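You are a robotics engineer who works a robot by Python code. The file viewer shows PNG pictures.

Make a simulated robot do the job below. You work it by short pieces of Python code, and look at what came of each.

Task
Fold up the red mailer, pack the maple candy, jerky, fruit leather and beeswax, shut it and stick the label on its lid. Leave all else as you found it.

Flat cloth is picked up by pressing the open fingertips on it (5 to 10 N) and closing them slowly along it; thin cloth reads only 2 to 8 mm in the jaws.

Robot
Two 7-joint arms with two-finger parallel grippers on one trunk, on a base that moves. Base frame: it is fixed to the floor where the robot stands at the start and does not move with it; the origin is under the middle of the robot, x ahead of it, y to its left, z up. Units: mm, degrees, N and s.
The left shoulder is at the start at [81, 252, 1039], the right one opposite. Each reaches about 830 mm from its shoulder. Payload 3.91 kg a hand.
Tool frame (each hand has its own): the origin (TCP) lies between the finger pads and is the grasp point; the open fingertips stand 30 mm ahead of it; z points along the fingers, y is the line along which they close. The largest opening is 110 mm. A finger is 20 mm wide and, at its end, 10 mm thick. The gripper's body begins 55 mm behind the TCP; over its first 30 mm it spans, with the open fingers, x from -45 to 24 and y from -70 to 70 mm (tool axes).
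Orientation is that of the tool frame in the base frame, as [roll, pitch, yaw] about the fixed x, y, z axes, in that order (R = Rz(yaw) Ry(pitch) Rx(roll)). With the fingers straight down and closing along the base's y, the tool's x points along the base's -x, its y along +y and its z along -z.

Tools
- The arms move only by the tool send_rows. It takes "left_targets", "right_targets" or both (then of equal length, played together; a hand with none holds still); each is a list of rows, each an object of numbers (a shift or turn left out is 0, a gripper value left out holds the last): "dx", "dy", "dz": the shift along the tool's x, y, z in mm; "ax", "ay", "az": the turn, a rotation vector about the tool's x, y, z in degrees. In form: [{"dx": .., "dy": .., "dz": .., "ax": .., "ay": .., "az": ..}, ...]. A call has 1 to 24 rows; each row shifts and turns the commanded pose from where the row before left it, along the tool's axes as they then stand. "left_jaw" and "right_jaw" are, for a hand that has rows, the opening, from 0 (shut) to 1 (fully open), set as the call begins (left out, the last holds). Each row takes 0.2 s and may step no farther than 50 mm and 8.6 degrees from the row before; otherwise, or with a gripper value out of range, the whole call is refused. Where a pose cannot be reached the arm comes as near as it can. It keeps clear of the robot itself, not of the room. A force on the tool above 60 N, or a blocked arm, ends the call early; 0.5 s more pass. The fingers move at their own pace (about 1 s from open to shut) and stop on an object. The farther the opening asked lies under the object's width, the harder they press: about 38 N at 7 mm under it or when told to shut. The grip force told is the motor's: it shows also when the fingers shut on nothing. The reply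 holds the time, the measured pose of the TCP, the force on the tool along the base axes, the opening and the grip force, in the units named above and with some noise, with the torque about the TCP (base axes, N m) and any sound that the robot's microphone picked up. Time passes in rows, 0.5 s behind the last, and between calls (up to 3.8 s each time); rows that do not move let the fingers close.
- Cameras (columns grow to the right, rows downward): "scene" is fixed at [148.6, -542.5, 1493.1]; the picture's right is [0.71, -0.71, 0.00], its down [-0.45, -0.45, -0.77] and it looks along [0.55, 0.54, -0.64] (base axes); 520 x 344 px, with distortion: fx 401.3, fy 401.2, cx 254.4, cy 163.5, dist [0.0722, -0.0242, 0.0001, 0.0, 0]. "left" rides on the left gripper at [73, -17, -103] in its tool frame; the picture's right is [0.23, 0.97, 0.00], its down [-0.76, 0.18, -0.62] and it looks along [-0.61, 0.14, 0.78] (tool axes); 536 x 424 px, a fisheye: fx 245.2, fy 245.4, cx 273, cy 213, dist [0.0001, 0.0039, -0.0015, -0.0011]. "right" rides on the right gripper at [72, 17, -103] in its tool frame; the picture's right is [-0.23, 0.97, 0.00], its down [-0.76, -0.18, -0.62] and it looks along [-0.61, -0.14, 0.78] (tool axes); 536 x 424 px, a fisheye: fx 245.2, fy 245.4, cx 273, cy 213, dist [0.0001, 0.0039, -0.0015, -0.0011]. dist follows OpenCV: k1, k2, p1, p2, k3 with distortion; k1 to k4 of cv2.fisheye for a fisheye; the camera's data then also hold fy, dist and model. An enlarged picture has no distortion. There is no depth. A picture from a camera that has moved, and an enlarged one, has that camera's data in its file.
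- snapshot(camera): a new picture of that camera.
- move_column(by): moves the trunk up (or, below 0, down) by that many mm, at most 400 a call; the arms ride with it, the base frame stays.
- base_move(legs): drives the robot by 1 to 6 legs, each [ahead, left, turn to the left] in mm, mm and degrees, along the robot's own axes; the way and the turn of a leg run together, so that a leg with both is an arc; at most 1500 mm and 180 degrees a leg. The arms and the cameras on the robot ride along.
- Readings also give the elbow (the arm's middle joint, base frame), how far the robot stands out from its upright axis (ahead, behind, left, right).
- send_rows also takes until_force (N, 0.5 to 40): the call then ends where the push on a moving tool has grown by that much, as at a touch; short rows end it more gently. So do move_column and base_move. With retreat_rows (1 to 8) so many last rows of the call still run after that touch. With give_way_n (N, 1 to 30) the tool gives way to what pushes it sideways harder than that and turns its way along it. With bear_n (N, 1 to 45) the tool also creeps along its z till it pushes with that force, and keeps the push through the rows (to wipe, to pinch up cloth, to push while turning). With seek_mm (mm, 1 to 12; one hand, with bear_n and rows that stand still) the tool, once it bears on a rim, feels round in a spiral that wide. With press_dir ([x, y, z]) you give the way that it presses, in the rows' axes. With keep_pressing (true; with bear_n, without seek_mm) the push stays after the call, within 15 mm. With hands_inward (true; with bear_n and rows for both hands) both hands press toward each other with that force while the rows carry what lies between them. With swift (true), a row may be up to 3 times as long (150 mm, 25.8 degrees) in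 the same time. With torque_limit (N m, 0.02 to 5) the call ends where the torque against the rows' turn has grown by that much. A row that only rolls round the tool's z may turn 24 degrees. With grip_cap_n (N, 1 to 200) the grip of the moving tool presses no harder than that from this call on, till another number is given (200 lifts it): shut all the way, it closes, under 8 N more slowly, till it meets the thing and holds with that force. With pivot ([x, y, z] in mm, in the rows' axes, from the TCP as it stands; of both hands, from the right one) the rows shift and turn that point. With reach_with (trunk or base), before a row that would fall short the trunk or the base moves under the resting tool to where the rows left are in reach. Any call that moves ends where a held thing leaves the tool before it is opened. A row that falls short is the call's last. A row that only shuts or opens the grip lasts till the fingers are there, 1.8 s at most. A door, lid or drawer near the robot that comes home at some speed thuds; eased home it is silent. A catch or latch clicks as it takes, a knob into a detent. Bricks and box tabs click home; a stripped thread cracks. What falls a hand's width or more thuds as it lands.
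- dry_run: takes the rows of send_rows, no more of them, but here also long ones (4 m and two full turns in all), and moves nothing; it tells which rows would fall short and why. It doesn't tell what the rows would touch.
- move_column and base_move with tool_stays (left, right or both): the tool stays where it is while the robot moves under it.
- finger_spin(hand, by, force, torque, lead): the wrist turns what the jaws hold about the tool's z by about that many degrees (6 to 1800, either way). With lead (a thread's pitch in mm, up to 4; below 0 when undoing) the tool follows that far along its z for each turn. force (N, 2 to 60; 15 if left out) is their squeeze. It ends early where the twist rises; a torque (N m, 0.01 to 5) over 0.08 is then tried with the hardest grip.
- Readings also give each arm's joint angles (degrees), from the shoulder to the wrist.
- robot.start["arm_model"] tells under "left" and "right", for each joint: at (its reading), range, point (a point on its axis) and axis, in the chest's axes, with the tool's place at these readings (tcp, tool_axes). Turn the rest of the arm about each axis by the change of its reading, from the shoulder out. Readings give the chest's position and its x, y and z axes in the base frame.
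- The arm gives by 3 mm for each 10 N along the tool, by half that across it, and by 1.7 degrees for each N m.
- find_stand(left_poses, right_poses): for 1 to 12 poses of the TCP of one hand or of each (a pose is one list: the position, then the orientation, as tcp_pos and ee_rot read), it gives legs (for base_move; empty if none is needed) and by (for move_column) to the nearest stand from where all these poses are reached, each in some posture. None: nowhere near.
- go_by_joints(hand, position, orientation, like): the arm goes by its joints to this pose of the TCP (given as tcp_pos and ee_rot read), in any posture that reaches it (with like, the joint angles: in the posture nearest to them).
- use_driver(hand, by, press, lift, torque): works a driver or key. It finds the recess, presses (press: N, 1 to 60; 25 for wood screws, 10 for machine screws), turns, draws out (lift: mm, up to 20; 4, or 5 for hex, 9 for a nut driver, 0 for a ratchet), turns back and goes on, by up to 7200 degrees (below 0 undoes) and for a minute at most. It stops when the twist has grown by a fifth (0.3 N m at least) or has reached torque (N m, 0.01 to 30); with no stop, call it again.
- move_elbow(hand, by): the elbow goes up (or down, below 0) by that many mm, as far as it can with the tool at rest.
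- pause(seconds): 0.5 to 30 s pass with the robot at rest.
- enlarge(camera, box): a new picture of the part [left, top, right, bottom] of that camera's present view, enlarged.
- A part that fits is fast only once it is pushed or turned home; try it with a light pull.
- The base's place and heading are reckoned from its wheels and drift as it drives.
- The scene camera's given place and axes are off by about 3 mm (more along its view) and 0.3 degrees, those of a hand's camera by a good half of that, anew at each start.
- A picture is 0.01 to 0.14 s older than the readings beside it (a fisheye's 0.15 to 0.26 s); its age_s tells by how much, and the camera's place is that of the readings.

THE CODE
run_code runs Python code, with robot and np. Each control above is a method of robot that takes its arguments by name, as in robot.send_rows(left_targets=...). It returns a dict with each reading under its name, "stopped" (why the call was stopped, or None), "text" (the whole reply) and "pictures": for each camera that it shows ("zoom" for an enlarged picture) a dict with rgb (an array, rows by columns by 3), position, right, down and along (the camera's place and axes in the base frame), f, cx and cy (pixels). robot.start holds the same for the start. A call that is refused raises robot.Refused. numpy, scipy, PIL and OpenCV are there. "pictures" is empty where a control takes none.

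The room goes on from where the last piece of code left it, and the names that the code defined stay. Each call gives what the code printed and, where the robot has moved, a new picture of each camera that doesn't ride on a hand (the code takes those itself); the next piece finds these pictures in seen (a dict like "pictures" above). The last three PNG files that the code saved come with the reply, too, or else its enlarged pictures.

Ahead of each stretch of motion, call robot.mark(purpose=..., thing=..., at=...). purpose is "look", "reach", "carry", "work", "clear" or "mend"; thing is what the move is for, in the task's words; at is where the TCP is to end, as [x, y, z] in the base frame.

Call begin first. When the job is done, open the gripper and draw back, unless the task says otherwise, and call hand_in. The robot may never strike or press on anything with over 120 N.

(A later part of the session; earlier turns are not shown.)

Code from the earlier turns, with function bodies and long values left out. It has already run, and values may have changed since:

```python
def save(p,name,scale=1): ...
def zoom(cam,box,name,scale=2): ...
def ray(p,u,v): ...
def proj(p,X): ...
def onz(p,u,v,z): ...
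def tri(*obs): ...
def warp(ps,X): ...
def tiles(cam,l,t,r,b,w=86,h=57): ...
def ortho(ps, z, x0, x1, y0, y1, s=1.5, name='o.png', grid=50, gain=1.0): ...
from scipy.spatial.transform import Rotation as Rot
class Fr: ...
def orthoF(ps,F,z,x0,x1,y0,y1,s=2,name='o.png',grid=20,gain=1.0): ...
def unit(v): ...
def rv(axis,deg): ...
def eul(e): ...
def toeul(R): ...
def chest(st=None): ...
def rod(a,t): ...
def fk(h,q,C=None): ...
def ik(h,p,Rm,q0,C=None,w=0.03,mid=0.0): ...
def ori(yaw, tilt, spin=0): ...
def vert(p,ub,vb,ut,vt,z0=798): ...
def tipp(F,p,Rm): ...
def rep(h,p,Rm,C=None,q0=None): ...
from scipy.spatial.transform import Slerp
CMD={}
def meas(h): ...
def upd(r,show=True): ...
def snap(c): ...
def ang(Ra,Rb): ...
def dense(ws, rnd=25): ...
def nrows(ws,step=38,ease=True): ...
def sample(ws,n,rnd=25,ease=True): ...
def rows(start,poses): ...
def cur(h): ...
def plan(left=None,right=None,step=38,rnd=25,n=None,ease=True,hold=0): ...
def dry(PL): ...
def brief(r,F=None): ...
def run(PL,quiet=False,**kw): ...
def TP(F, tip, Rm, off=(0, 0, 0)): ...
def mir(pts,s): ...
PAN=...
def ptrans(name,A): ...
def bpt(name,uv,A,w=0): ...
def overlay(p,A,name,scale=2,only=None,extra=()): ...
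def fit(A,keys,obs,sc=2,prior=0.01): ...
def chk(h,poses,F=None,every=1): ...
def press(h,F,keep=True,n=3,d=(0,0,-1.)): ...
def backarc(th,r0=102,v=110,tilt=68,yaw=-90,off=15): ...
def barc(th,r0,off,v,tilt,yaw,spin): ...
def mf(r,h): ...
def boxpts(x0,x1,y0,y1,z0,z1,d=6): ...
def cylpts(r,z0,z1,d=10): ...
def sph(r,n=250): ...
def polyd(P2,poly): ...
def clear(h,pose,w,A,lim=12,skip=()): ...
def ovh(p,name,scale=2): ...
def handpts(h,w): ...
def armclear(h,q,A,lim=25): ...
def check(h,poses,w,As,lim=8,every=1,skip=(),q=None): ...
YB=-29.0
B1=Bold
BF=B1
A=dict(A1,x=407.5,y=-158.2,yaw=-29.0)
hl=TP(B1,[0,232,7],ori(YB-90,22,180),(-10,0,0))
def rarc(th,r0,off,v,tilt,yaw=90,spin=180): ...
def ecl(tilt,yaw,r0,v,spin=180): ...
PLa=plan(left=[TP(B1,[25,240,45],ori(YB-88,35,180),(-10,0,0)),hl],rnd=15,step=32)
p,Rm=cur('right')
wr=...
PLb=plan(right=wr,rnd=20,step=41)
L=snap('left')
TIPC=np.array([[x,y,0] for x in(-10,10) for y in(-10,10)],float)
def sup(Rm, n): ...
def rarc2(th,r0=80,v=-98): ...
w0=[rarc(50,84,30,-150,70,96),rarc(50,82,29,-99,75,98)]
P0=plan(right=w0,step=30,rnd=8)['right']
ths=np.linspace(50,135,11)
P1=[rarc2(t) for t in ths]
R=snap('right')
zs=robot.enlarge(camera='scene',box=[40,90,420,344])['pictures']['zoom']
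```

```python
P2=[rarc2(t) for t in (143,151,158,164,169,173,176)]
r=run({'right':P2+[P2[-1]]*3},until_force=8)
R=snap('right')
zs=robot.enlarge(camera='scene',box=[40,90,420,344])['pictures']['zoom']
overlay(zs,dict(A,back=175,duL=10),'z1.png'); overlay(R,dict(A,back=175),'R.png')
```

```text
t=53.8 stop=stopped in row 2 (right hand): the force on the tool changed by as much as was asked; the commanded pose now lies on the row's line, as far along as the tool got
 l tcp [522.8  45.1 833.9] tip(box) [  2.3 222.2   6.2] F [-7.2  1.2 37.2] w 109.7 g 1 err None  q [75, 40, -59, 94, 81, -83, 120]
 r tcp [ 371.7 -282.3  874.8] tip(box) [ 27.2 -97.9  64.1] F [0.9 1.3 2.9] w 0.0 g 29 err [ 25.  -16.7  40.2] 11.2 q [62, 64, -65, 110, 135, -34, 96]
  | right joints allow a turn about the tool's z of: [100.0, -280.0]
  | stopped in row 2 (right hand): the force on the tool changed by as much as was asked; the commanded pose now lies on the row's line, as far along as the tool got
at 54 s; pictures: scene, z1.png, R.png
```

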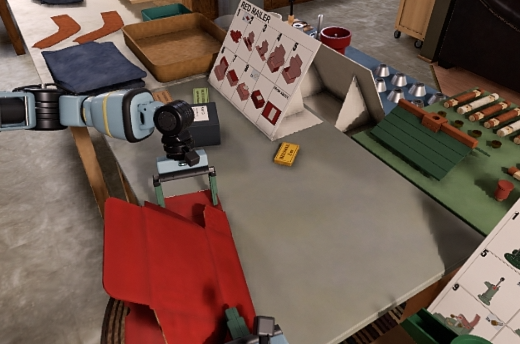

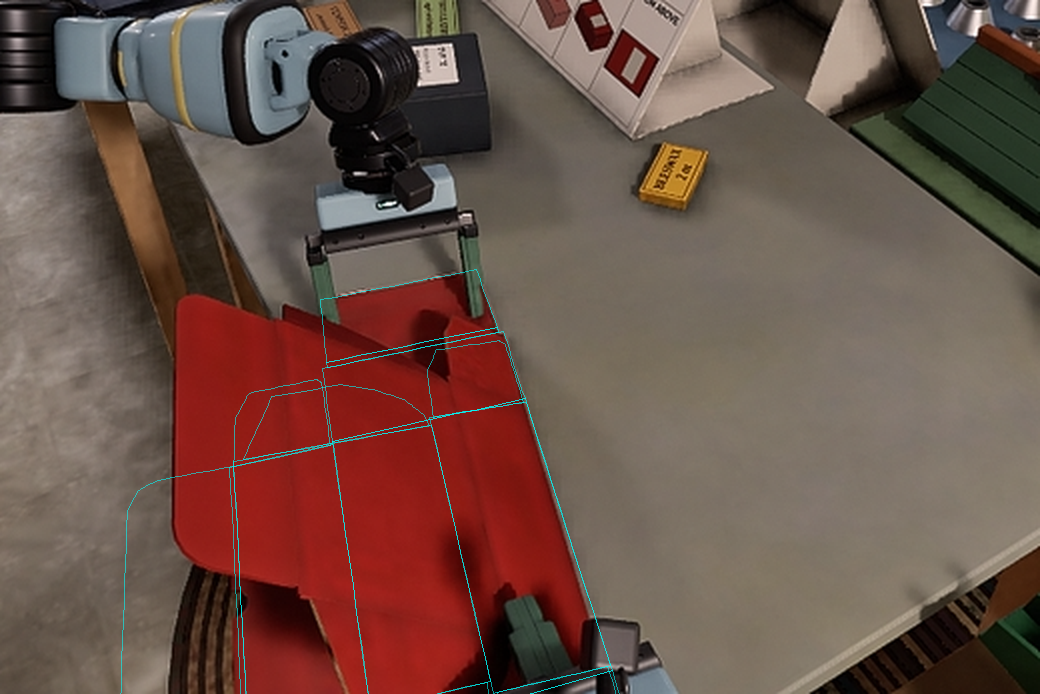

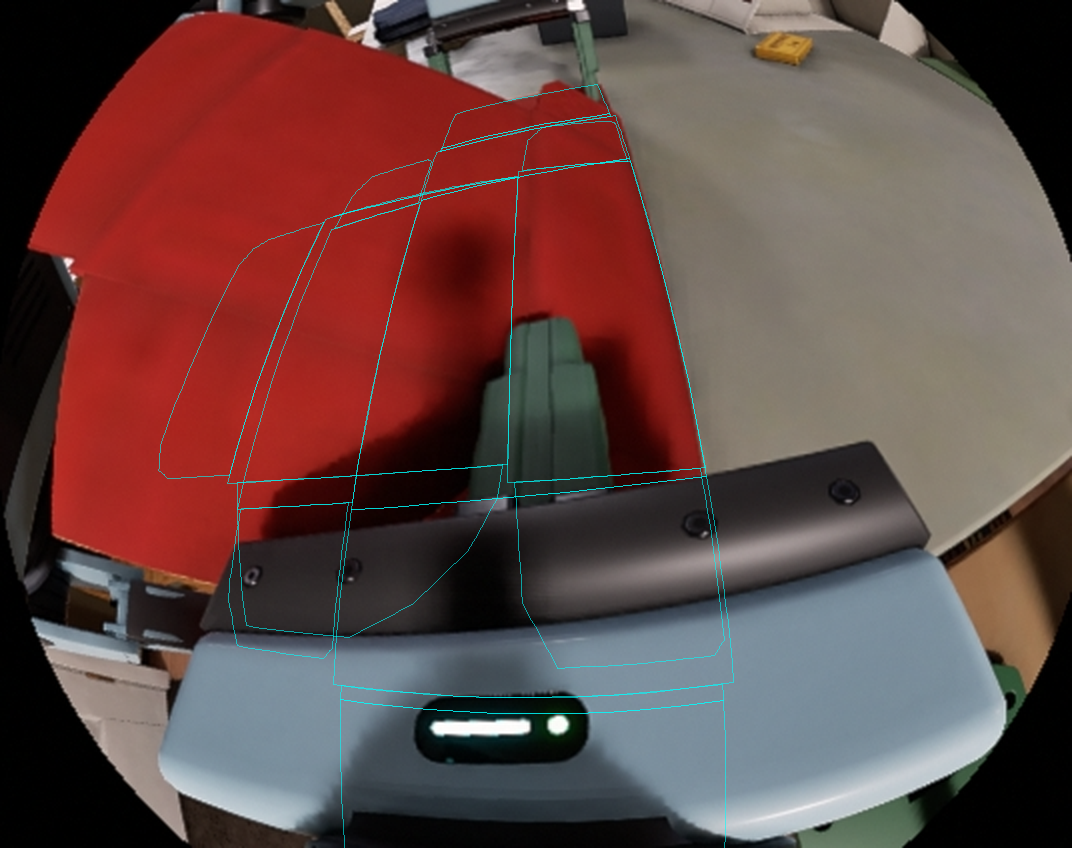

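```python
def earpose(name,psi,wall,r,l,Rm,Ab=None,gap=0.0):
    # closed fingertips against the outer face of an ear
    Ab=dict(Ab or A); par=PAN[name][0]; Ab[par]=wall; Ab[name]=psi
    s=1 if name[-1]=='L' else -1; f=1 if par=='back' else -1
    uv=(f*(77+r),s*(115.5+l)); X=bpt(name,uv,Ab); n=X-bpt(name,uv,Ab,1.0)
    off=float((-(TIPC@Rm.T)@n).max())+2.5+gap
    return (X+n*off-30*Rm[:,2],Rm),Ab
psis=[0,15,30,45,60,75,90,105,120,130]
EP=[earpose('beR',ps,np.interp(ps,[0,15,60,130],[60,72,68,62]),np.interp(ps,[0,130],[22,28]),np.interp(ps,[0,60,130],[57,52,52]),ori(YB+np.interp(ps,[0,130],[98,88]),55,180)) for ps in psis]
st=earpose('beR',0,57,24,57,ori(YB+98,55,180),gap=14)[0]
wr=[rarc2(120),rarc2(100,v=-100),barc(78,80,17,-115,70,96,180),barc(58,66,24,-150,62,97,180),st]
P0=plan(right=wr,step=34,rnd=12)['right']
print(len(P0))
q=check('right',P0[-4:],0,dict(A,back=57),lim=6)
check('right',[e[0] for e in EP],0,[e[1] for e in EP],lim=6,q=q); dry({'right':P0+[e[0] for e in EP]})
```

```text
7
r 0 [ 119. -129.   64.] q [66, 55, -56, 87, 133, -56, 95]  tip+-beR 0; tip+-duR 0; fin+-beR 3; fin+-duR 0; tip--beR 0; tip--duR 4; fin--beR 0
r 1 [ 130. -150.   43.] q [65, 53, -53, 83, 126, -61, 96]  tip--beR 3; fin--beR 0
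r 2 [ 120. -166.   17.] q [62, 54, -51, 84, 120, -62, 98]  fin--beR 1; cube-CAP 13
r 3 [ 115. -172.    6.] q [60, 54, -49, 84, 117, -62, 98]  tip+-TABLE -2; tip--TABLE -2; fin--beR 4; cube-CAP 7
r 0 [ 102. -172.   14.] q [57, 55, -46, 89, 116, -62, 101]  tip+-beR 4; tip+-TABLE 5; fin+-beR 3; tip--beR 0; tip--TABLE 5; fin--beR 0
r 1 [  85. -173.   24.] q [53, 58, -43, 95, 114, -59, 104]  tip--beR 0; fin--beR 2
r 2 [  72. -171.   29.] q [51, 60, -41, 99, 113, -57, 107]  tip--beR 0; fin--beR 5
r 3 [  60. -164.   35.] q [48, 61, -40, 104, 111, -54, 111]  tip--beR 0
r 4 [  51. -153.   40.] q [47, 61, -40, 107, 108, -52, 115]  tip+-beR 4; tip--beR 0
r 5 [  44. -140.   45.] q [48, 61, -40, 110, 105, -50, 120]  tip+-beR 2; tip--beR 0
r 6 [  41. -124.   48.] q [49, 60, -42, 112, 101, -48, 125]  tip+-beR 0; tip--beR 0
r 7 [  41. -111.   50.] q [50, 58, -43, 113, 98, -47, 129]  tip+-beR 0; tip--beR 2
r 8 [ 45. -98.  50.] q [51, 56, -44, 113, 94, -47, 133]  tip+-beR 0; tip--beR 4
r 9 [ 49. -90.  49.] q [52, 55, -44, 112, 92, -47, 135]  tip+-beR 0; tip--beR 5
dry 17 rows: every row is in reach
at 54 s; pictures: scene
```

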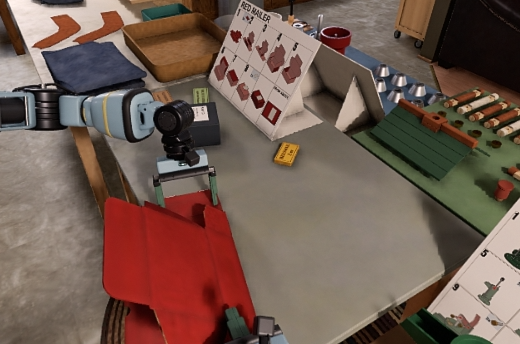

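```python
psis=[0,15,30,45,60,75,90,105,118,128]
EP=[earpose('beR',ps,np.interp(ps,[0,15,60,130],[62,76,70,62]),np.interp(ps,[0,30,130],[31,25,28]),np.interp(ps,[0,60,130],[57,52,52]),ori(YB+np.interp(ps,[0,130],[98,88]),55,180)) for ps in psis]
st=TP(B1,[126,-173,22],ori(YB+98,55,180))
wr=[rarc2(120),rarc2(100,v=-100),barc(76,80,20,-112,70,96,180),barc(56,72,28,-150,62,97,180),st]
P0=plan(right=wr,step=27,rnd=10)['right']
robot.mark(purpose='reach',thing='red mailer right back ear',at=st[0].tolist())
r=run({'right':P0})
R=snap('right'); overlay(R,dict(A,back=57),'R0.png')
robot.mark(purpose='work',thing='red mailer right back ear',at=EP[-1][0][0].tolist())
r=run({'right':[e[0] for e in EP]+[EP[-1][0]]*2})
R=snap('right')
zs=robot.enlarge(camera='scene',box=[80,90,460,344])['pictures']['zoom']
overlay(zs,EP[-1][1],'z1.png'); overlay(R,EP[-1][1],'R.png')
```

```text
t=56.5 stop=None
 l tcp [522.8  45.1 833.9] tip(box) [  2.3 222.2   6.2] F [-6.7  0.9 37.7] w 109.7 g 0 err None  q [75, 40, -59, 94, 81, -83, 120]
 r tcp [ 423.3 -390.8  840. ] tip(box) [ 122.9 -171.5   22.7] F [-0.2 -0.  -0.3] w 0.0 g 29 err [-1.7  2.7  0.8] 0.6 q [74, 58, -68, 84, 128, -57, 95]
  | right joints allow a turn about the tool's z of: [80.0, -270.0]
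t=59.5 stop=None
 l tcp [523.8  44.1 833.9] tip(box) [  3.6 221.8   6.2] F [-6.6  2.  36.7] w 109.7 g 0 err None  q [75, 40, -59, 94, 81, -83, 120]
 r tcp [ 391.7 -281.3  867.8] tip(box) [ 46.4 -90.8  50.6] F [-0.5 -1.3  0.5] w 0.0 g 29 err [-1.2  1.3  1.4] 0.6 q [76, 62, -76, 113, 105, -32, 131]
  | left_mean force: [-4.9, 4.15, 37.68]
  | right_mean force: [-0.38, -0.22, 0.9]
  | right joints allow a turn about the tool's z of: [40.0, -300.0]
at 60 s; pictures: scene, R0.png, z1.png, R.png
```

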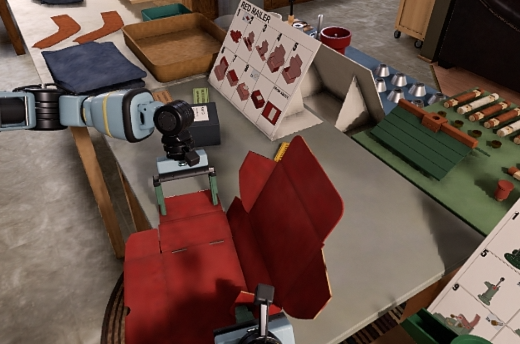

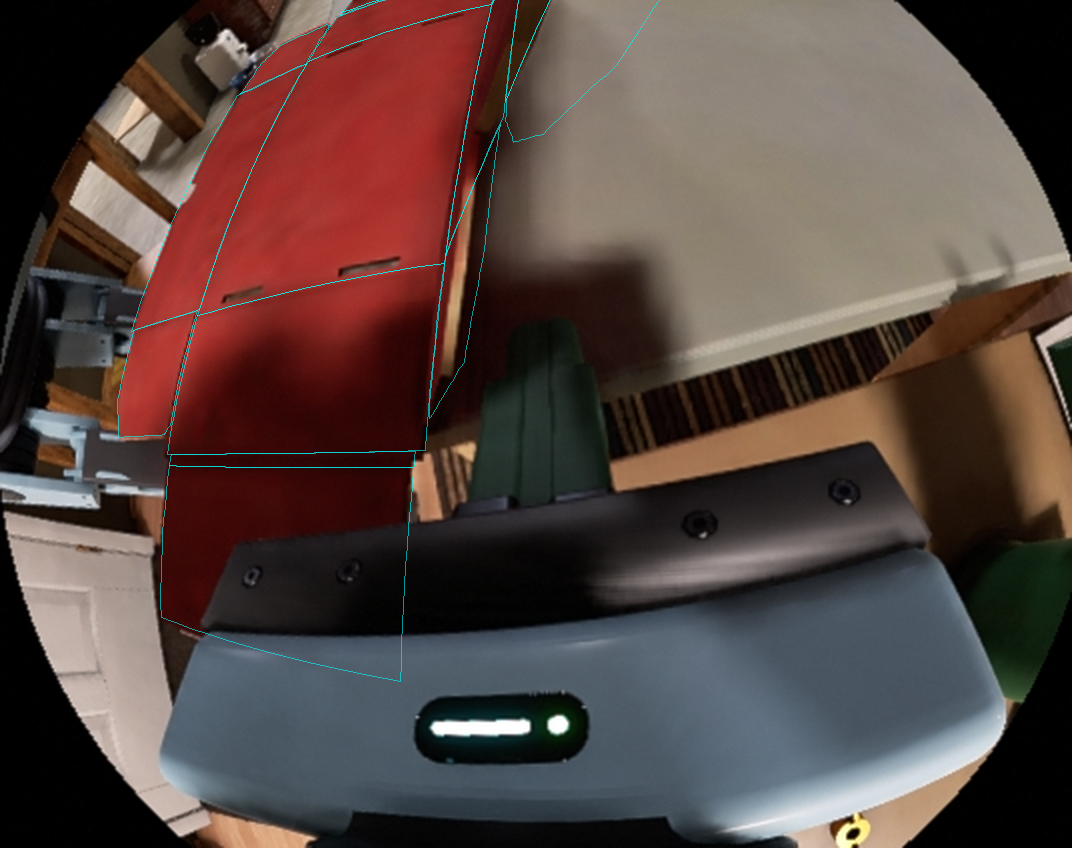

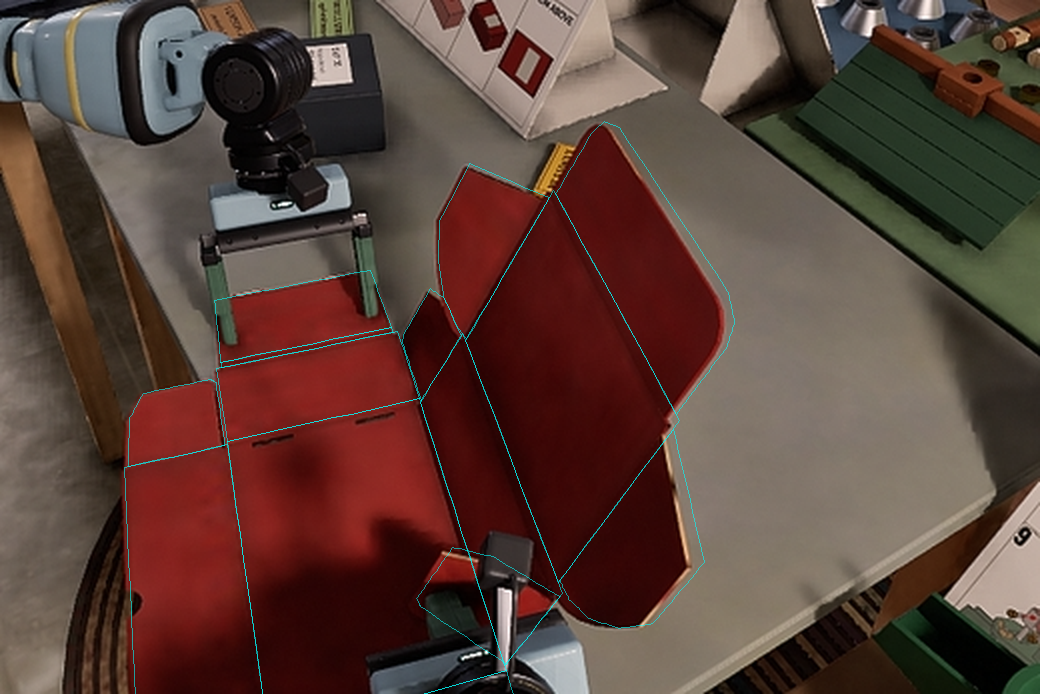

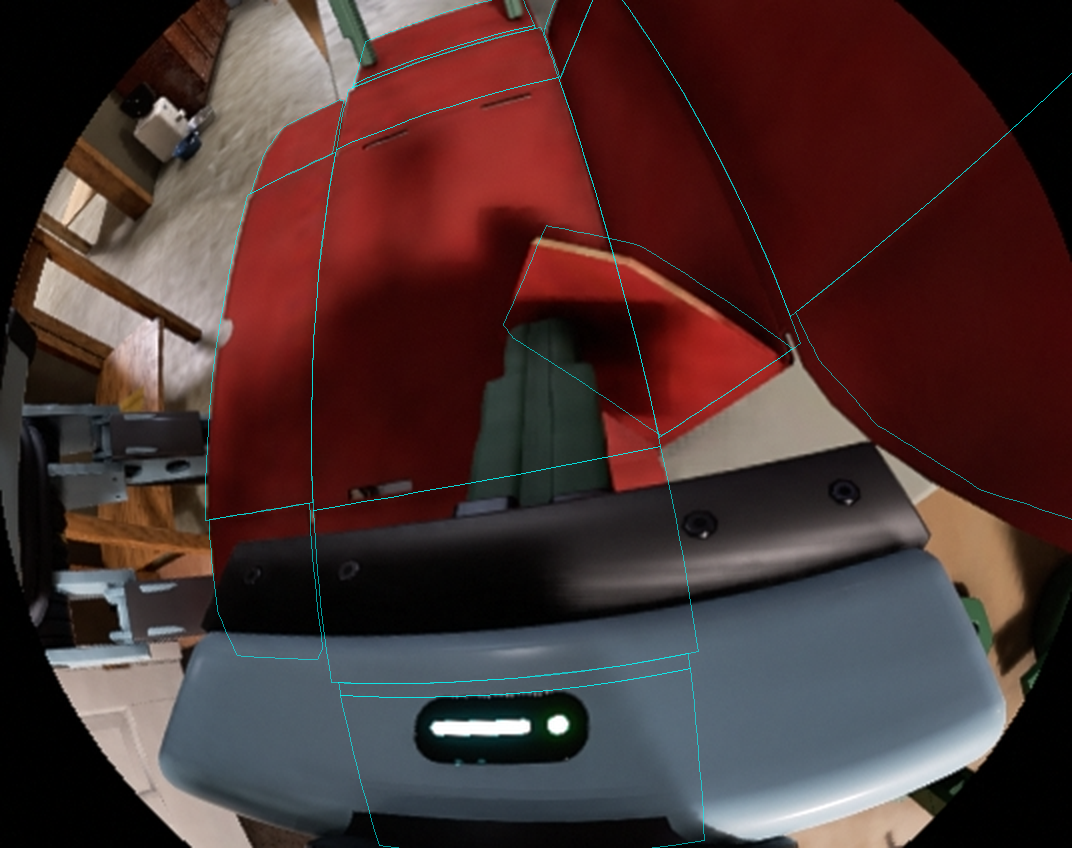

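```python
A.update(back=64,lid=1,beR=62,duR=3)
def farc(th,r0=61,v=-62,gap=0):
    tilt=np.interp(th,[0,60,100,138],[78,70,58,45]); Rm=ori(YB+np.interp(th,[0,90,138],[58,55,55]),tilt,0); t=np.radians(th)
    n=np.array([-np.sin(t),0,-np.cos(t)]); off=sup(Rm,n)+2.3+gap
    return TP(B1,np.array([-77-r0*np.cos(t),v,2.3+r0*np.sin(t)])+n*off,Rm)
f0=farc(0,gap=14)
wr=[TP(B1,[8,-122,58],ori(YB+84,56,150)),TP(B1,[-60,-160,62],ori(YB+76,62,100)),TP(B1,[-178,-128,38],ori(YB+64,72,40)),TP(B1,[-184,-108,-24],ori(YB+60,77,10)),f0]
Rl=rv(B1.R[:,0],-12)@ori(YB,0)
hl=TP(B1,[22,42,12],ori(YB,0))
CMD['left']=None; p,Rm=cur('left')
wl=[(p+[0,0,50],Rm),TP(B1,[15,110,62],ori(YB-55,10,180+15)),TP(B1,[22,42,45],ori(YB,0)),TP(B1,[22,42,24],ori(YB,0))]
print(ang(wl[1][1],Rm),ang(wl[1][1],wl[2][1]))
PL=plan(left=wl,right=wr,step=40,rnd=18); print(len(PL['left']))
check('left',PL['left'],110,A,every=3)
q=check('right',PL['right'],0,A,every=2)
ths=np.linspace(0,136,14); P1=[farc(t) for t in ths]
q=check('right',P1,0,[dict(A,front=t) for t in ths],q=q,every=2,lim=5)
dry(PL)
```

```text
24.762718372418696 110.30504539583742
23
l 0 [  4. 222.  27.] q [80, 42, -63, 95, 84, -82, 122]  
l 3 [ 11. 157.  59.] q [91, 36, -75, 103, 78, -82, 152]  
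l 6 [ 15. 103.  60.] q [95, 26, -80, 102, 73, -86, 160]  
l 9 [16. 91. 57.] q [100, 23, -86, 99, 78, -82, 141]  
l 12 [17. 78. 54.] q [104, 20, -91, 96, 81, -81, 122]  
l 15 [18. 66. 51.] q [106, 17, -94, 94, 83, -80, 102]  
l 18 [20. 53. 48.] q [107, 13, -96, 91, 84, -81, 84]  
l 21 [22. 42. 37.] q [107, 10, -98, 89, 83, -81, 66]  
l 22 [22. 42. 24.] q [105, 10, -98, 88, 81, -80, 66]  
r 0 [ 41. -97.  51.] q [74, 64, -75, 115, 103, -31, 128]  fin+-beR 0; fin--beR 1
r 2 [  19. -114.   56.] q [69, 69, -71, 121, 99, -28, 115]  fin+-beR 6
r 4 [  -4. -129.   59.] q [63, 74, -69, 127, 93, -22, 103]  
r 6 [ -27. -142.   60.] q [57, 79, -68, 132, 87, -15, 91]  
r 8 [ -50. -155.   61.] q [52, 83, -69, 136, 83, -7, 75]  
r 10 [ -79. -155.   58.] q [7, 80, -30, 140, 45, -7, 90]  
r 12 [-111. -146.   51.] q [-13, 70, -16, 144, 27, -11, 81]  
r 14 [-144. -137.   44.] q [-21, 61, -17, 144, 11, -9, 69] ERR 2 
r 16 [-176. -128.   37.] q [-27, 53, -19, 143, -4, -5, 57]  
r 18 [-181. -118.    5.] q [-25, 45, -23, 136, -15, 1, 46]  
r 20 [-176. -101.  -24.] q [-21, 38, -25, 128, -23, 6, 36]  
r 22 [-138.  -62.  -24.] q [-10, 35, -32, 126, -26, -1, 33]  fin+-front 5; fin--front 1; fin--feR 1; body-feR 0
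r 0 [-138.  -62.  -10.] q [-9, 36, -33, 128, -26, -3, 33]  tip+-front 0; fin+-front 0; tip--front 0; fin--front 0; fin--feR 1; body-feR 0
r 2 [-139.  -62.   10.] q [-8, 39, -35, 135, -25, -12, 33]  tip+-front 2; fin+-front 1; tip--front 0; fin--front 0; body-feR 0
r 4 [-133.  -62.   31.] q [-4, 43, -38, 140, -22, -22, 33]  tip--front 0; fin--front 0; body-feR 0
r 6 [-119.  -62.   49.] q [2, 45, -41, 144, -16, -31, 32] ERR 2 tip--front 0; fin--front 2
r 8 [-98. -62.  61.] q [12, 46, -42, 144, -4, -39, 30] ERR 15 tip--front 0
r 10 [-72. -62.  64.] q [24, 46, -43, 144, 10, -52, 27] ERR 16 tip--front 0
r 12 [-50. -62.  58.] q [33, 44, -44, 144, 19, -66, 26] ERR 4 tip--front 0
r 13 [-40. -62.  52.] q [37, 44, -46, 143, 22, -70, 26]  tip--front 0
dry 23 rows: right hand would fall short: row 14, 15, 16, 17 (row 14: joint 4 at its end (1 is at the shoulder); short by 18.0 mm and 7.0 degrees; another posture of the arm reaches the last pose; with reach_with the robot looks for a place from which the rows are in reach)
at 60 s; pictures: scene
```

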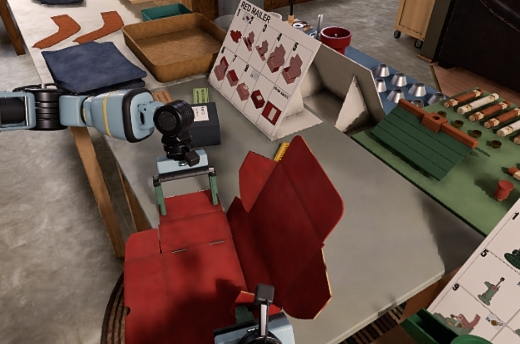

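```python
def farc(th,r0=60,v=-101,gap=0):
    tilt=np.interp(th,[0,45,100,138],[88,80,70,62]); Rm=ori(YB+np.interp(th,[0,90,138],[80,76,76]),tilt,0); t=np.radians(th)
    n=np.array([-np.sin(t),0,-np.cos(t)]); off=sup(Rm,n)+2.3+gap
    return TP(B1,np.array([-77-r0*np.cos(t),v,2.3+r0*np.sin(t)])+n*off,Rm)
f0=farc(0,gap=12)
wr=[TP(B1,[8,-125,56],ori(YB+88,56,150)),TP(B1,[-45,-185,52],ori(YB+88,64,105)),TP(B1,[-125,-222,24],ori(YB+86,76,50)),TP(B1,[-140,-215,-26],ori(YB+82,86,14)),TP(B1,[-139,-150,-26],ori(YB+80,88,0)),f0]
wl=[(p+[0,0,50],Rm),TP(B1,[15,130,62],ori(YB-60,14,150)),TP(B1,[22,42,45],ori(YB,0)),TP(B1,[22,42,24],ori(YB,0))]
print(ang(wl[1][1],Rm),ang(wl[1][1],wl[2][1]),ang(Rm,wl[2][1]))
Rmid=Slerp([0,1],Rot.from_matrix([Rm,ori(YB,0)]))(0.45).as_matrix()
wl[1]=TP(B1,[13,140,62],Rmid)
PL=plan(left=wl,right=wr,step=41,rnd=15); print(len(PL['left']))
check('left',PL['left'],110,A,every=4)
q=check('right',PL['right'],0,A,every=2)
ths=np.linspace(0,136,14); P1=[farc(t) for t in ths]
q=check('right',P1,0,[dict(A,front=t) for t in ths],q=q,every=2,lim=5)
dry(PL); dry({'right':PL['right'][::2]+P1})
```

```text
60.38187325658496 150.2288072386229 91.6229283435681
25
l 0 [  4. 222.  19.] q [79, 41, -63, 95, 84, -82, 121]  
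l 4 [  6. 201.  58.] q [93, 41, -76, 97, 91, -80, 117]  
l 8 [ 10. 166.  60.] q [100, 35, -85, 96, 92, -79, 106]  
l 12 [ 14. 132.  61.] q [104, 28, -90, 94, 91, -80, 96]  
l 16 [16. 98. 54.] q [106, 21, -94, 93, 89, -80, 84]  
l 20 [20. 63. 49.] q [107, 14, -96, 91, 86, -81, 73]  
l 24 [22. 42. 24.] q [105, 10, -98, 88, 81, -80, 66]  
r 0 [ 42. -97.  50.] q [74, 64, -74, 114, 104, -31, 126]  fin+-beR 0; fin--beR 0
r 2 [  20. -115.   54.] q [67, 68, -69, 119, 104, -31, 109]  fin+-beR 3
r 4 [   0. -134.   55.] q [59, 72, -63, 122, 108, -29, 88]  
r 6 [ -18. -155.   54.] q [45, 76, -52, 124, 117, -27, 59]  
r 8 [ -37. -176.   53.] q [22, 78, -32, 125, 128, -28, 30]  
r 10 [ -58. -191.   47.] q [-4, 69, -5, 125, 123, -36, 13]  
r 12 [ -81. -202.   39.] q [-13, 53, 7, 125, 115, -48, -3]  
r 14 [-104. -212.   31.] q [-16, 40, 14, 124, 113, -59, -23]  
r 16 [-126. -222.   21.] q [-18, 32, 18, 121, 113, -68, -44]  
r 18 [-132. -219.   -0.] q [-17, 25, 17, 116, 114, -71, -65]  
r 20 [-139. -216.  -22.] q [-15, 20, 16, 110, 116, -75, -87]  
r 22 [-139. -156.  -26.] q [-13, 15, 9, 111, 111, -69, -103]  
r 24 [-137. -101.  -22.] q [-11, 14, 1, 114, 106, -61, -103]  fin+-feR 8; fin--feR 7; body-feR 1
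r 0 [-137. -101.  -10.] q [-11, 16, 0, 116, 107, -59, -101]  tip+-front 0; tip+-feR 0; fin+-front 4; fin+-feR 0; tip--front 0; tip--feR 0; fin--feR 0; body-feR 1
r 2 [-138. -101.   10.] q [-13, 19, -1, 123, 102, -54, -93]  tip+-front 3; tip+-feR 3; fin+-feR 1; tip--front 0; tip--feR 0; fin--feR 0; body-feR 1
r 4 [-133. -101.   30.] q [-14, 23, -1, 130, 95, -49, -83]  tip--front 0; tip--feR 0; fin--feR 0; body-feR 2
r 6 [-119. -101.   48.] q [-12, 27, -2, 135, 87, -47, -70]  tip--front 0; tip--feR 1; fin--feR 0; body-feR 5
r 8 [ -97. -101.   60.] q [-7, 30, -2, 137, 80, -47, -57]  tip--front 0; tip--feR 3; fin--feR 0
r 10 [ -75. -101.   64.] q [-1, 33, -4, 137, 74, -49, -48]  tip--front 0; tip--feR 3; fin--feR 2
r 12 [ -54. -101.   60.] q [5, 36, -6, 136, 70, -52, -40]  tip--front 0; tip--feR 3; fin--feR 5
r 13 [ -44. -101.   55.] q [8, 37, -8, 134, 68, -53, -38]  tip--front 0; tip--feR 3
dry 25 rows: every row is in reach
dry 27 rows: every row is in reach
at 60 s; pictures: scene
```

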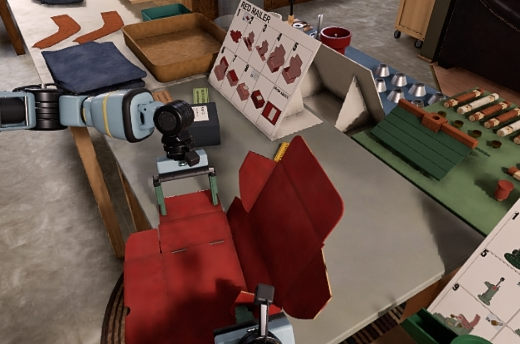

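```python
wl[-1]=TP(B1,[22,42,30],ori(YB,0))
wr[-1]=farc(0,v=-107,gap=12)
PL=plan(left=wl,right=wr,step=41,rnd=15,n=24)
print(max(ang(a[1],b[1]) for a,b in zip(PL['right'][:-1],PL['right'][1:])),max(np.linalg.norm(a[0]-b[0]) for a,b in zip(PL['right'][:-1],PL['right'][1:])))
robot.mark(purpose='reach',thing='red mailer front wall',at=wr[-1][0].tolist())
r=run(PL)
L=snap('left');R=snap('right')
zs=robot.enlarge(camera='scene',box=[80,90,460,344])['pictures']['zoom']
overlay(zs,A,'z1.png'); overlay(R,A,'R.png'); overlay(L,A,'L.png')
```

```text
8.31465451157132 39.8873079915214
t=66.0 stop=None
 l tcp [ 447.6 -132.7  840.7] tip(box) [22.8 41.8 10.7] F [ 0.1 -0.3 -0.5] w 109.6 g 0 err [  0.5  -0.6 -19.3] 0.5 q [91, 10, -81, 88, 66, -93, 62]
 r tcp [ 214.9 -209.3  780.3] tip(box) [-138.6 -108.5  -20.8] F [-0.6  0.4  0.4] w 0.0 g 30 err [-2.  -0.6  1.2] 0.4 q [-11, 29, -9, 114, 120, -48, -110]
  | left joints allow a turn about the tool's z of: [240.0, -120.0]
  | right joints allow a turn about the tool's z of: [310.0, -70.0]
at 66 s; pictures: scene, z1.png, R.png, L.png
```

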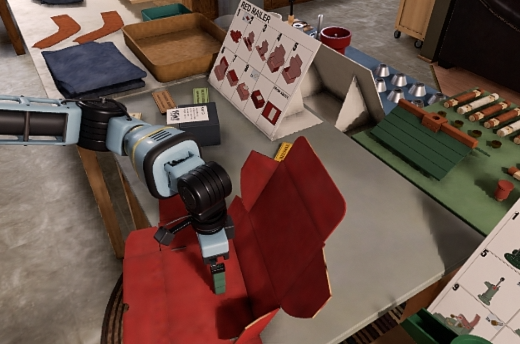

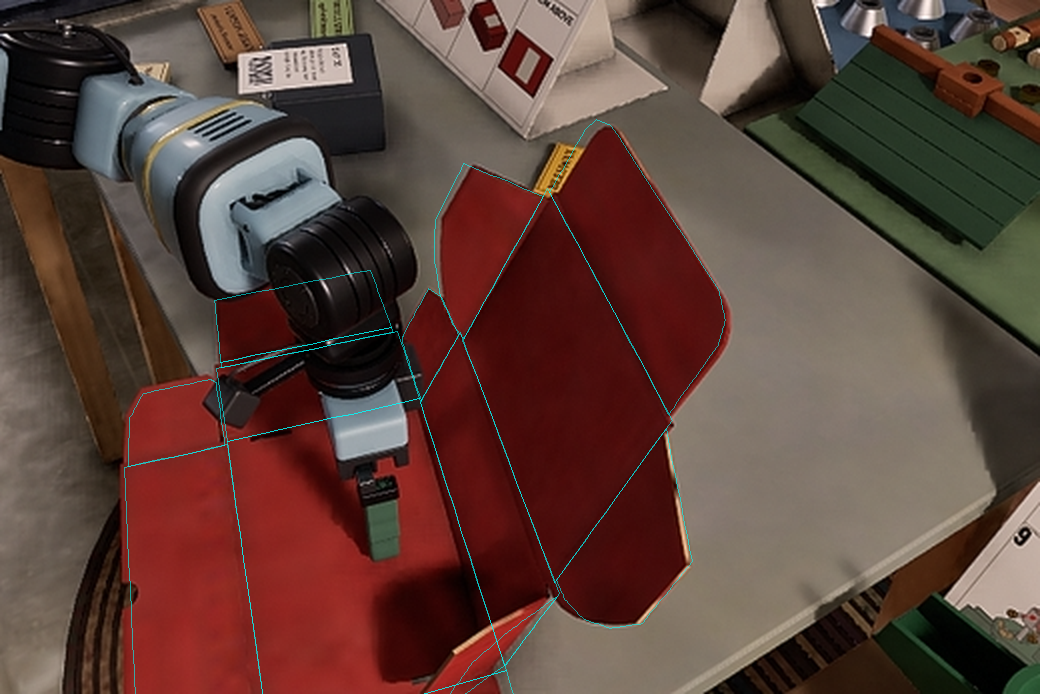

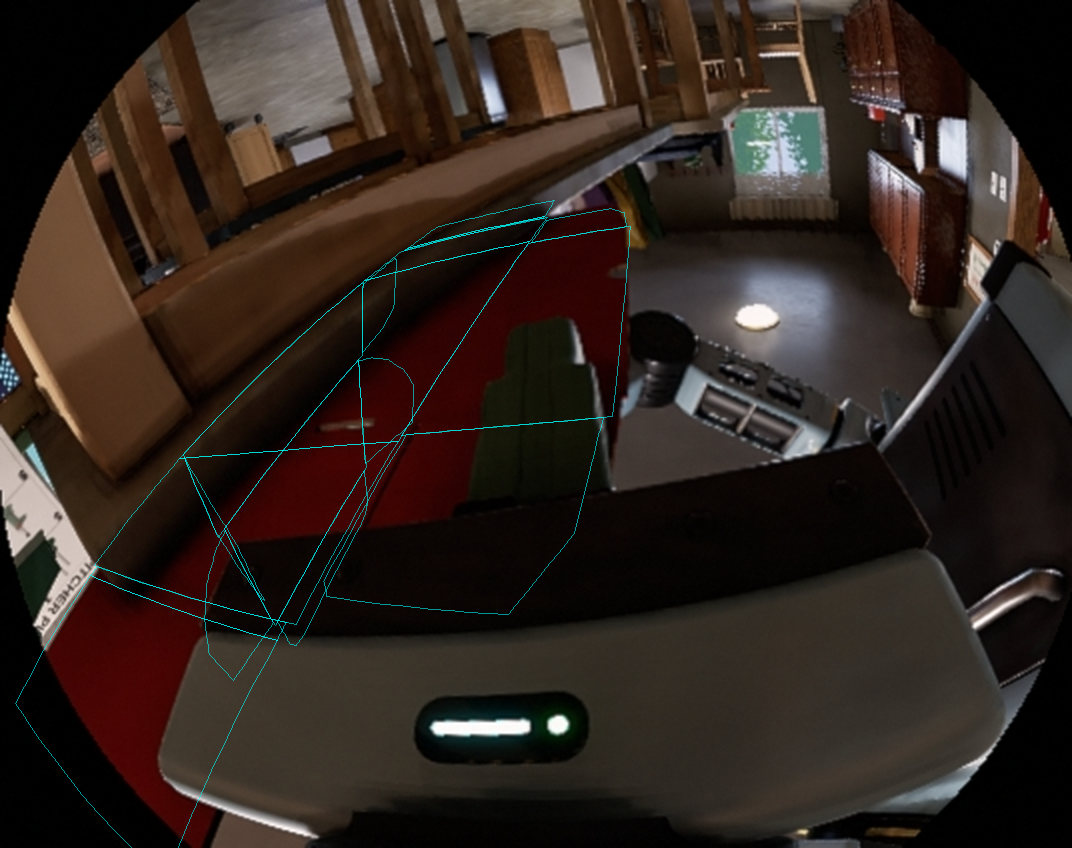

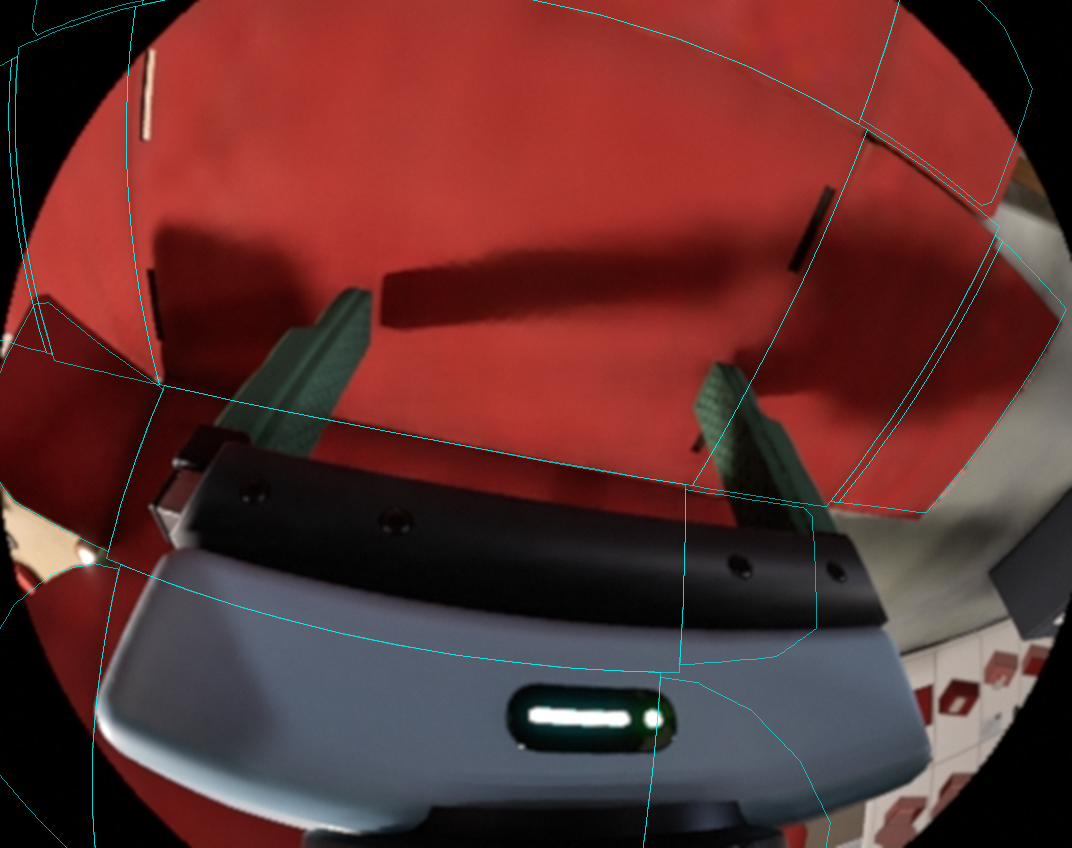

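```python
CMD['left']=None; p,Rm=cur('left')
robot.mark(purpose='work',thing='red mailer base',at=(p+[0,0,-8]).tolist())
Rn=ori(YB,0)
r=run({'left':[(p+[0,0,-5],Rn),(p+[0,0,-9],Rn)]},quiet=True)
r=press('left',32,n=3)
ths=np.array([0,7,16,27,39,51,63,75,87,99,110,120,128]); P1=[farc(t,v=-105) for t in ths]
robot.mark(purpose='work',thing='red mailer front wall',at=farc(138,v=-105)[0].tolist())
r=run({'right':P1[:6]})
R=snap('right');L=snap('left')
zs=robot.enlarge(camera='scene',box=[80,90,460,344])['pictures']['zoom']
overlay(zs,dict(A,front=51),'z1.png'); overlay(R,dict(A,front=51),'R.png')
```

```text
t=67.7 stop=None
 l tcp [ 447.  -131.8  833.1] tip(box) [21.9 42.2  3.1] F [-4.7  4.2 30.9] w 109.3 g 0 err [-0.6  0.9  1.4] 0.3 q [91, 10, -83, 87, 66, -92, 62]
 r tcp [ 213.8 -207.5  780.7] tip(box) [-140.5 -107.5  -20.4] F [-0.2 -0.1 -0.3] w 0.0 g 29 err [-3.1  1.2  1.6] 0.5 q [-11, 29, -9, 114, 121, -48, -110]
  | left_mean force: [-0.99, 3.79, 18.02]
  | right_mean force: [-0.17, -0.2, 0.02]
  | left joints allow a turn about the tool's z of: [230.0, -130.0]
t=69.3 stop=None
 l tcp [ 446.9 -131.8  833.1] tip(box) [21.8 42.2  3.1] F [-3.8  5.1 31.4] w 109.3 g 0 err None  q [90, 10, -83, 87, 66, -92, 61]
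 r tcp [ 222.4 -208.7  846.6] tip(box) [-131.3 -105.2   40.6] F [-1.3 -2.3 -4.4] w 0.0 g 30 err [-3.3  1.7  2.2] 0.7 q [-12, 45, -13, 133, 104, -27, -82]
  | right joints allow a turn about the tool's z of: [300.0, -90.0]
at 69 s; pictures: scene, z1.png, R.png
```

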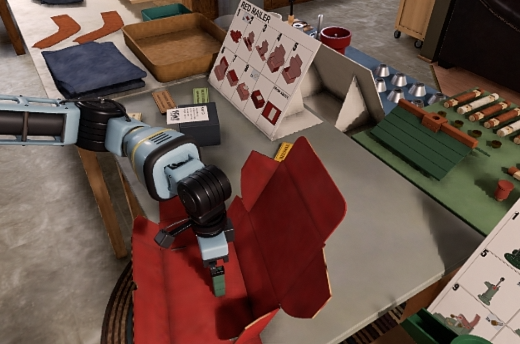

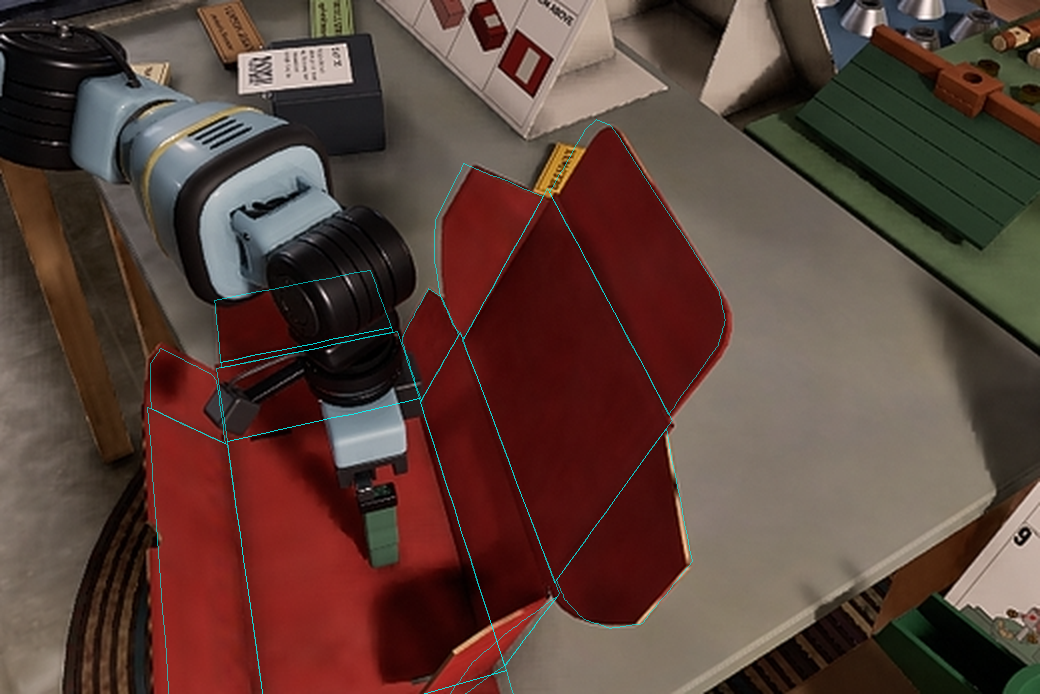

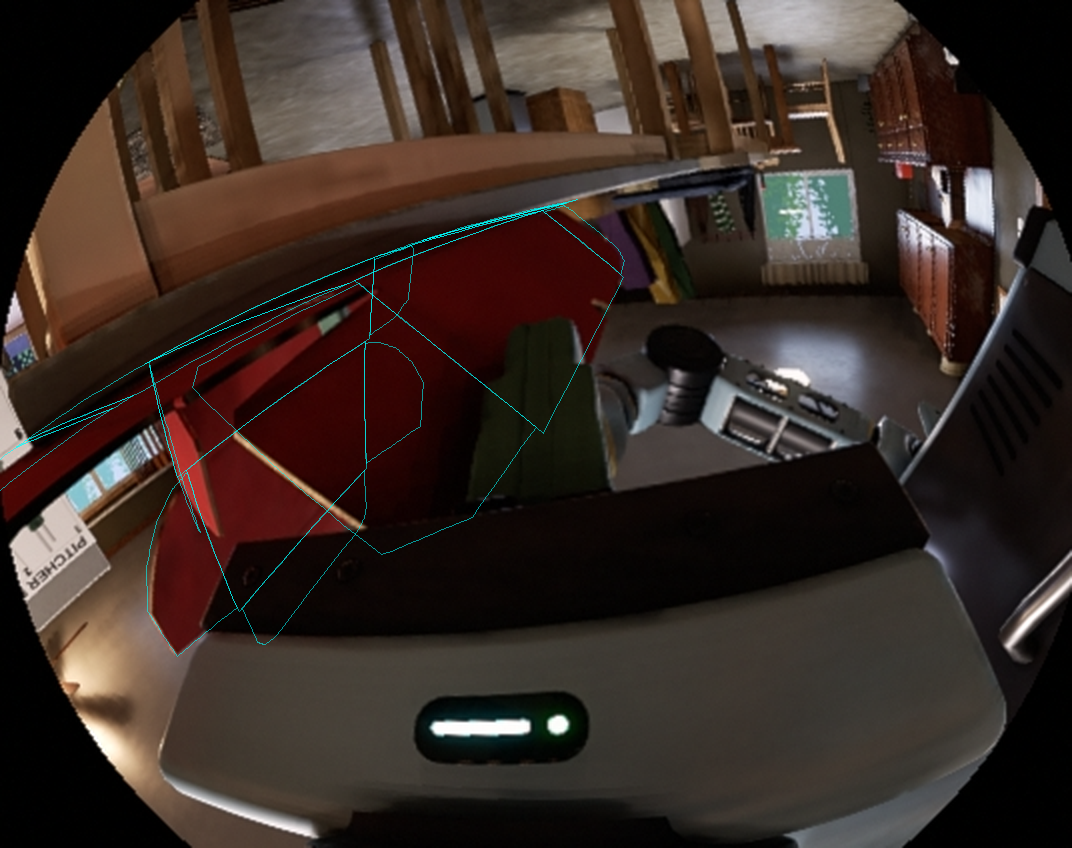

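```python
r=run({'right':P1[6:]})
P2=[farc(t,v=-105) for t in (133,137,141)]
r=run({'right':P2+[P2[-1]]},until_force=5)
R=snap('right');L=snap('left')
zs=robot.enlarge(camera='scene',box=[80,90,460,344])['pictures']['zoom']
overlay(zs,dict(A,front=138),'z1.png'); overlay(L,dict(A,front=138),'L.png')
```

```text
t=71.0 stop=None
 l tcp [ 446.5 -131.8  832.9] tip(box) [21.5 42.   2.9] F [-2.6  4.4 31.4] w 109.3 g 0 err None  q [90, 10, -83, 87, 66, -92, 62]
 r tcp [ 290.2 -242.9  876. ] tip(box) [ -55.5 -104.8   62.7] F [-4.4 -2.3 -1.3] w 0.0 g 29 err [-2.9  1.9  4.3] 1.0 q [10, 53, -17, 136, 70, -37, -31]
  | right joints allow a turn about the tool's z of: [230.0, -290.0]
t=72.2 stop=None
 l tcp [ 446.5 -131.8  832.9] tip(box) [21.5 42.   2.9] F [-2.3  2.7 30.4] w 109.3 g 0 err None  q [90, 10, -83, 87, 66, -92, 62]
 r tcp [ 298.8 -247.5  868.3] tip(box) [ -45.7 -105.1   54. ] F [-5.1 -1.  -0.8] w 0.0 g 29 err [-5.2  2.7  2.8] 0.8 q [13, 52, -18, 135, 69, -39, -30]
  | right joints allow a turn about the tool's z of: [230.0, -290.0]
at 72 s; pictures: scene, z1.png, L.png
```

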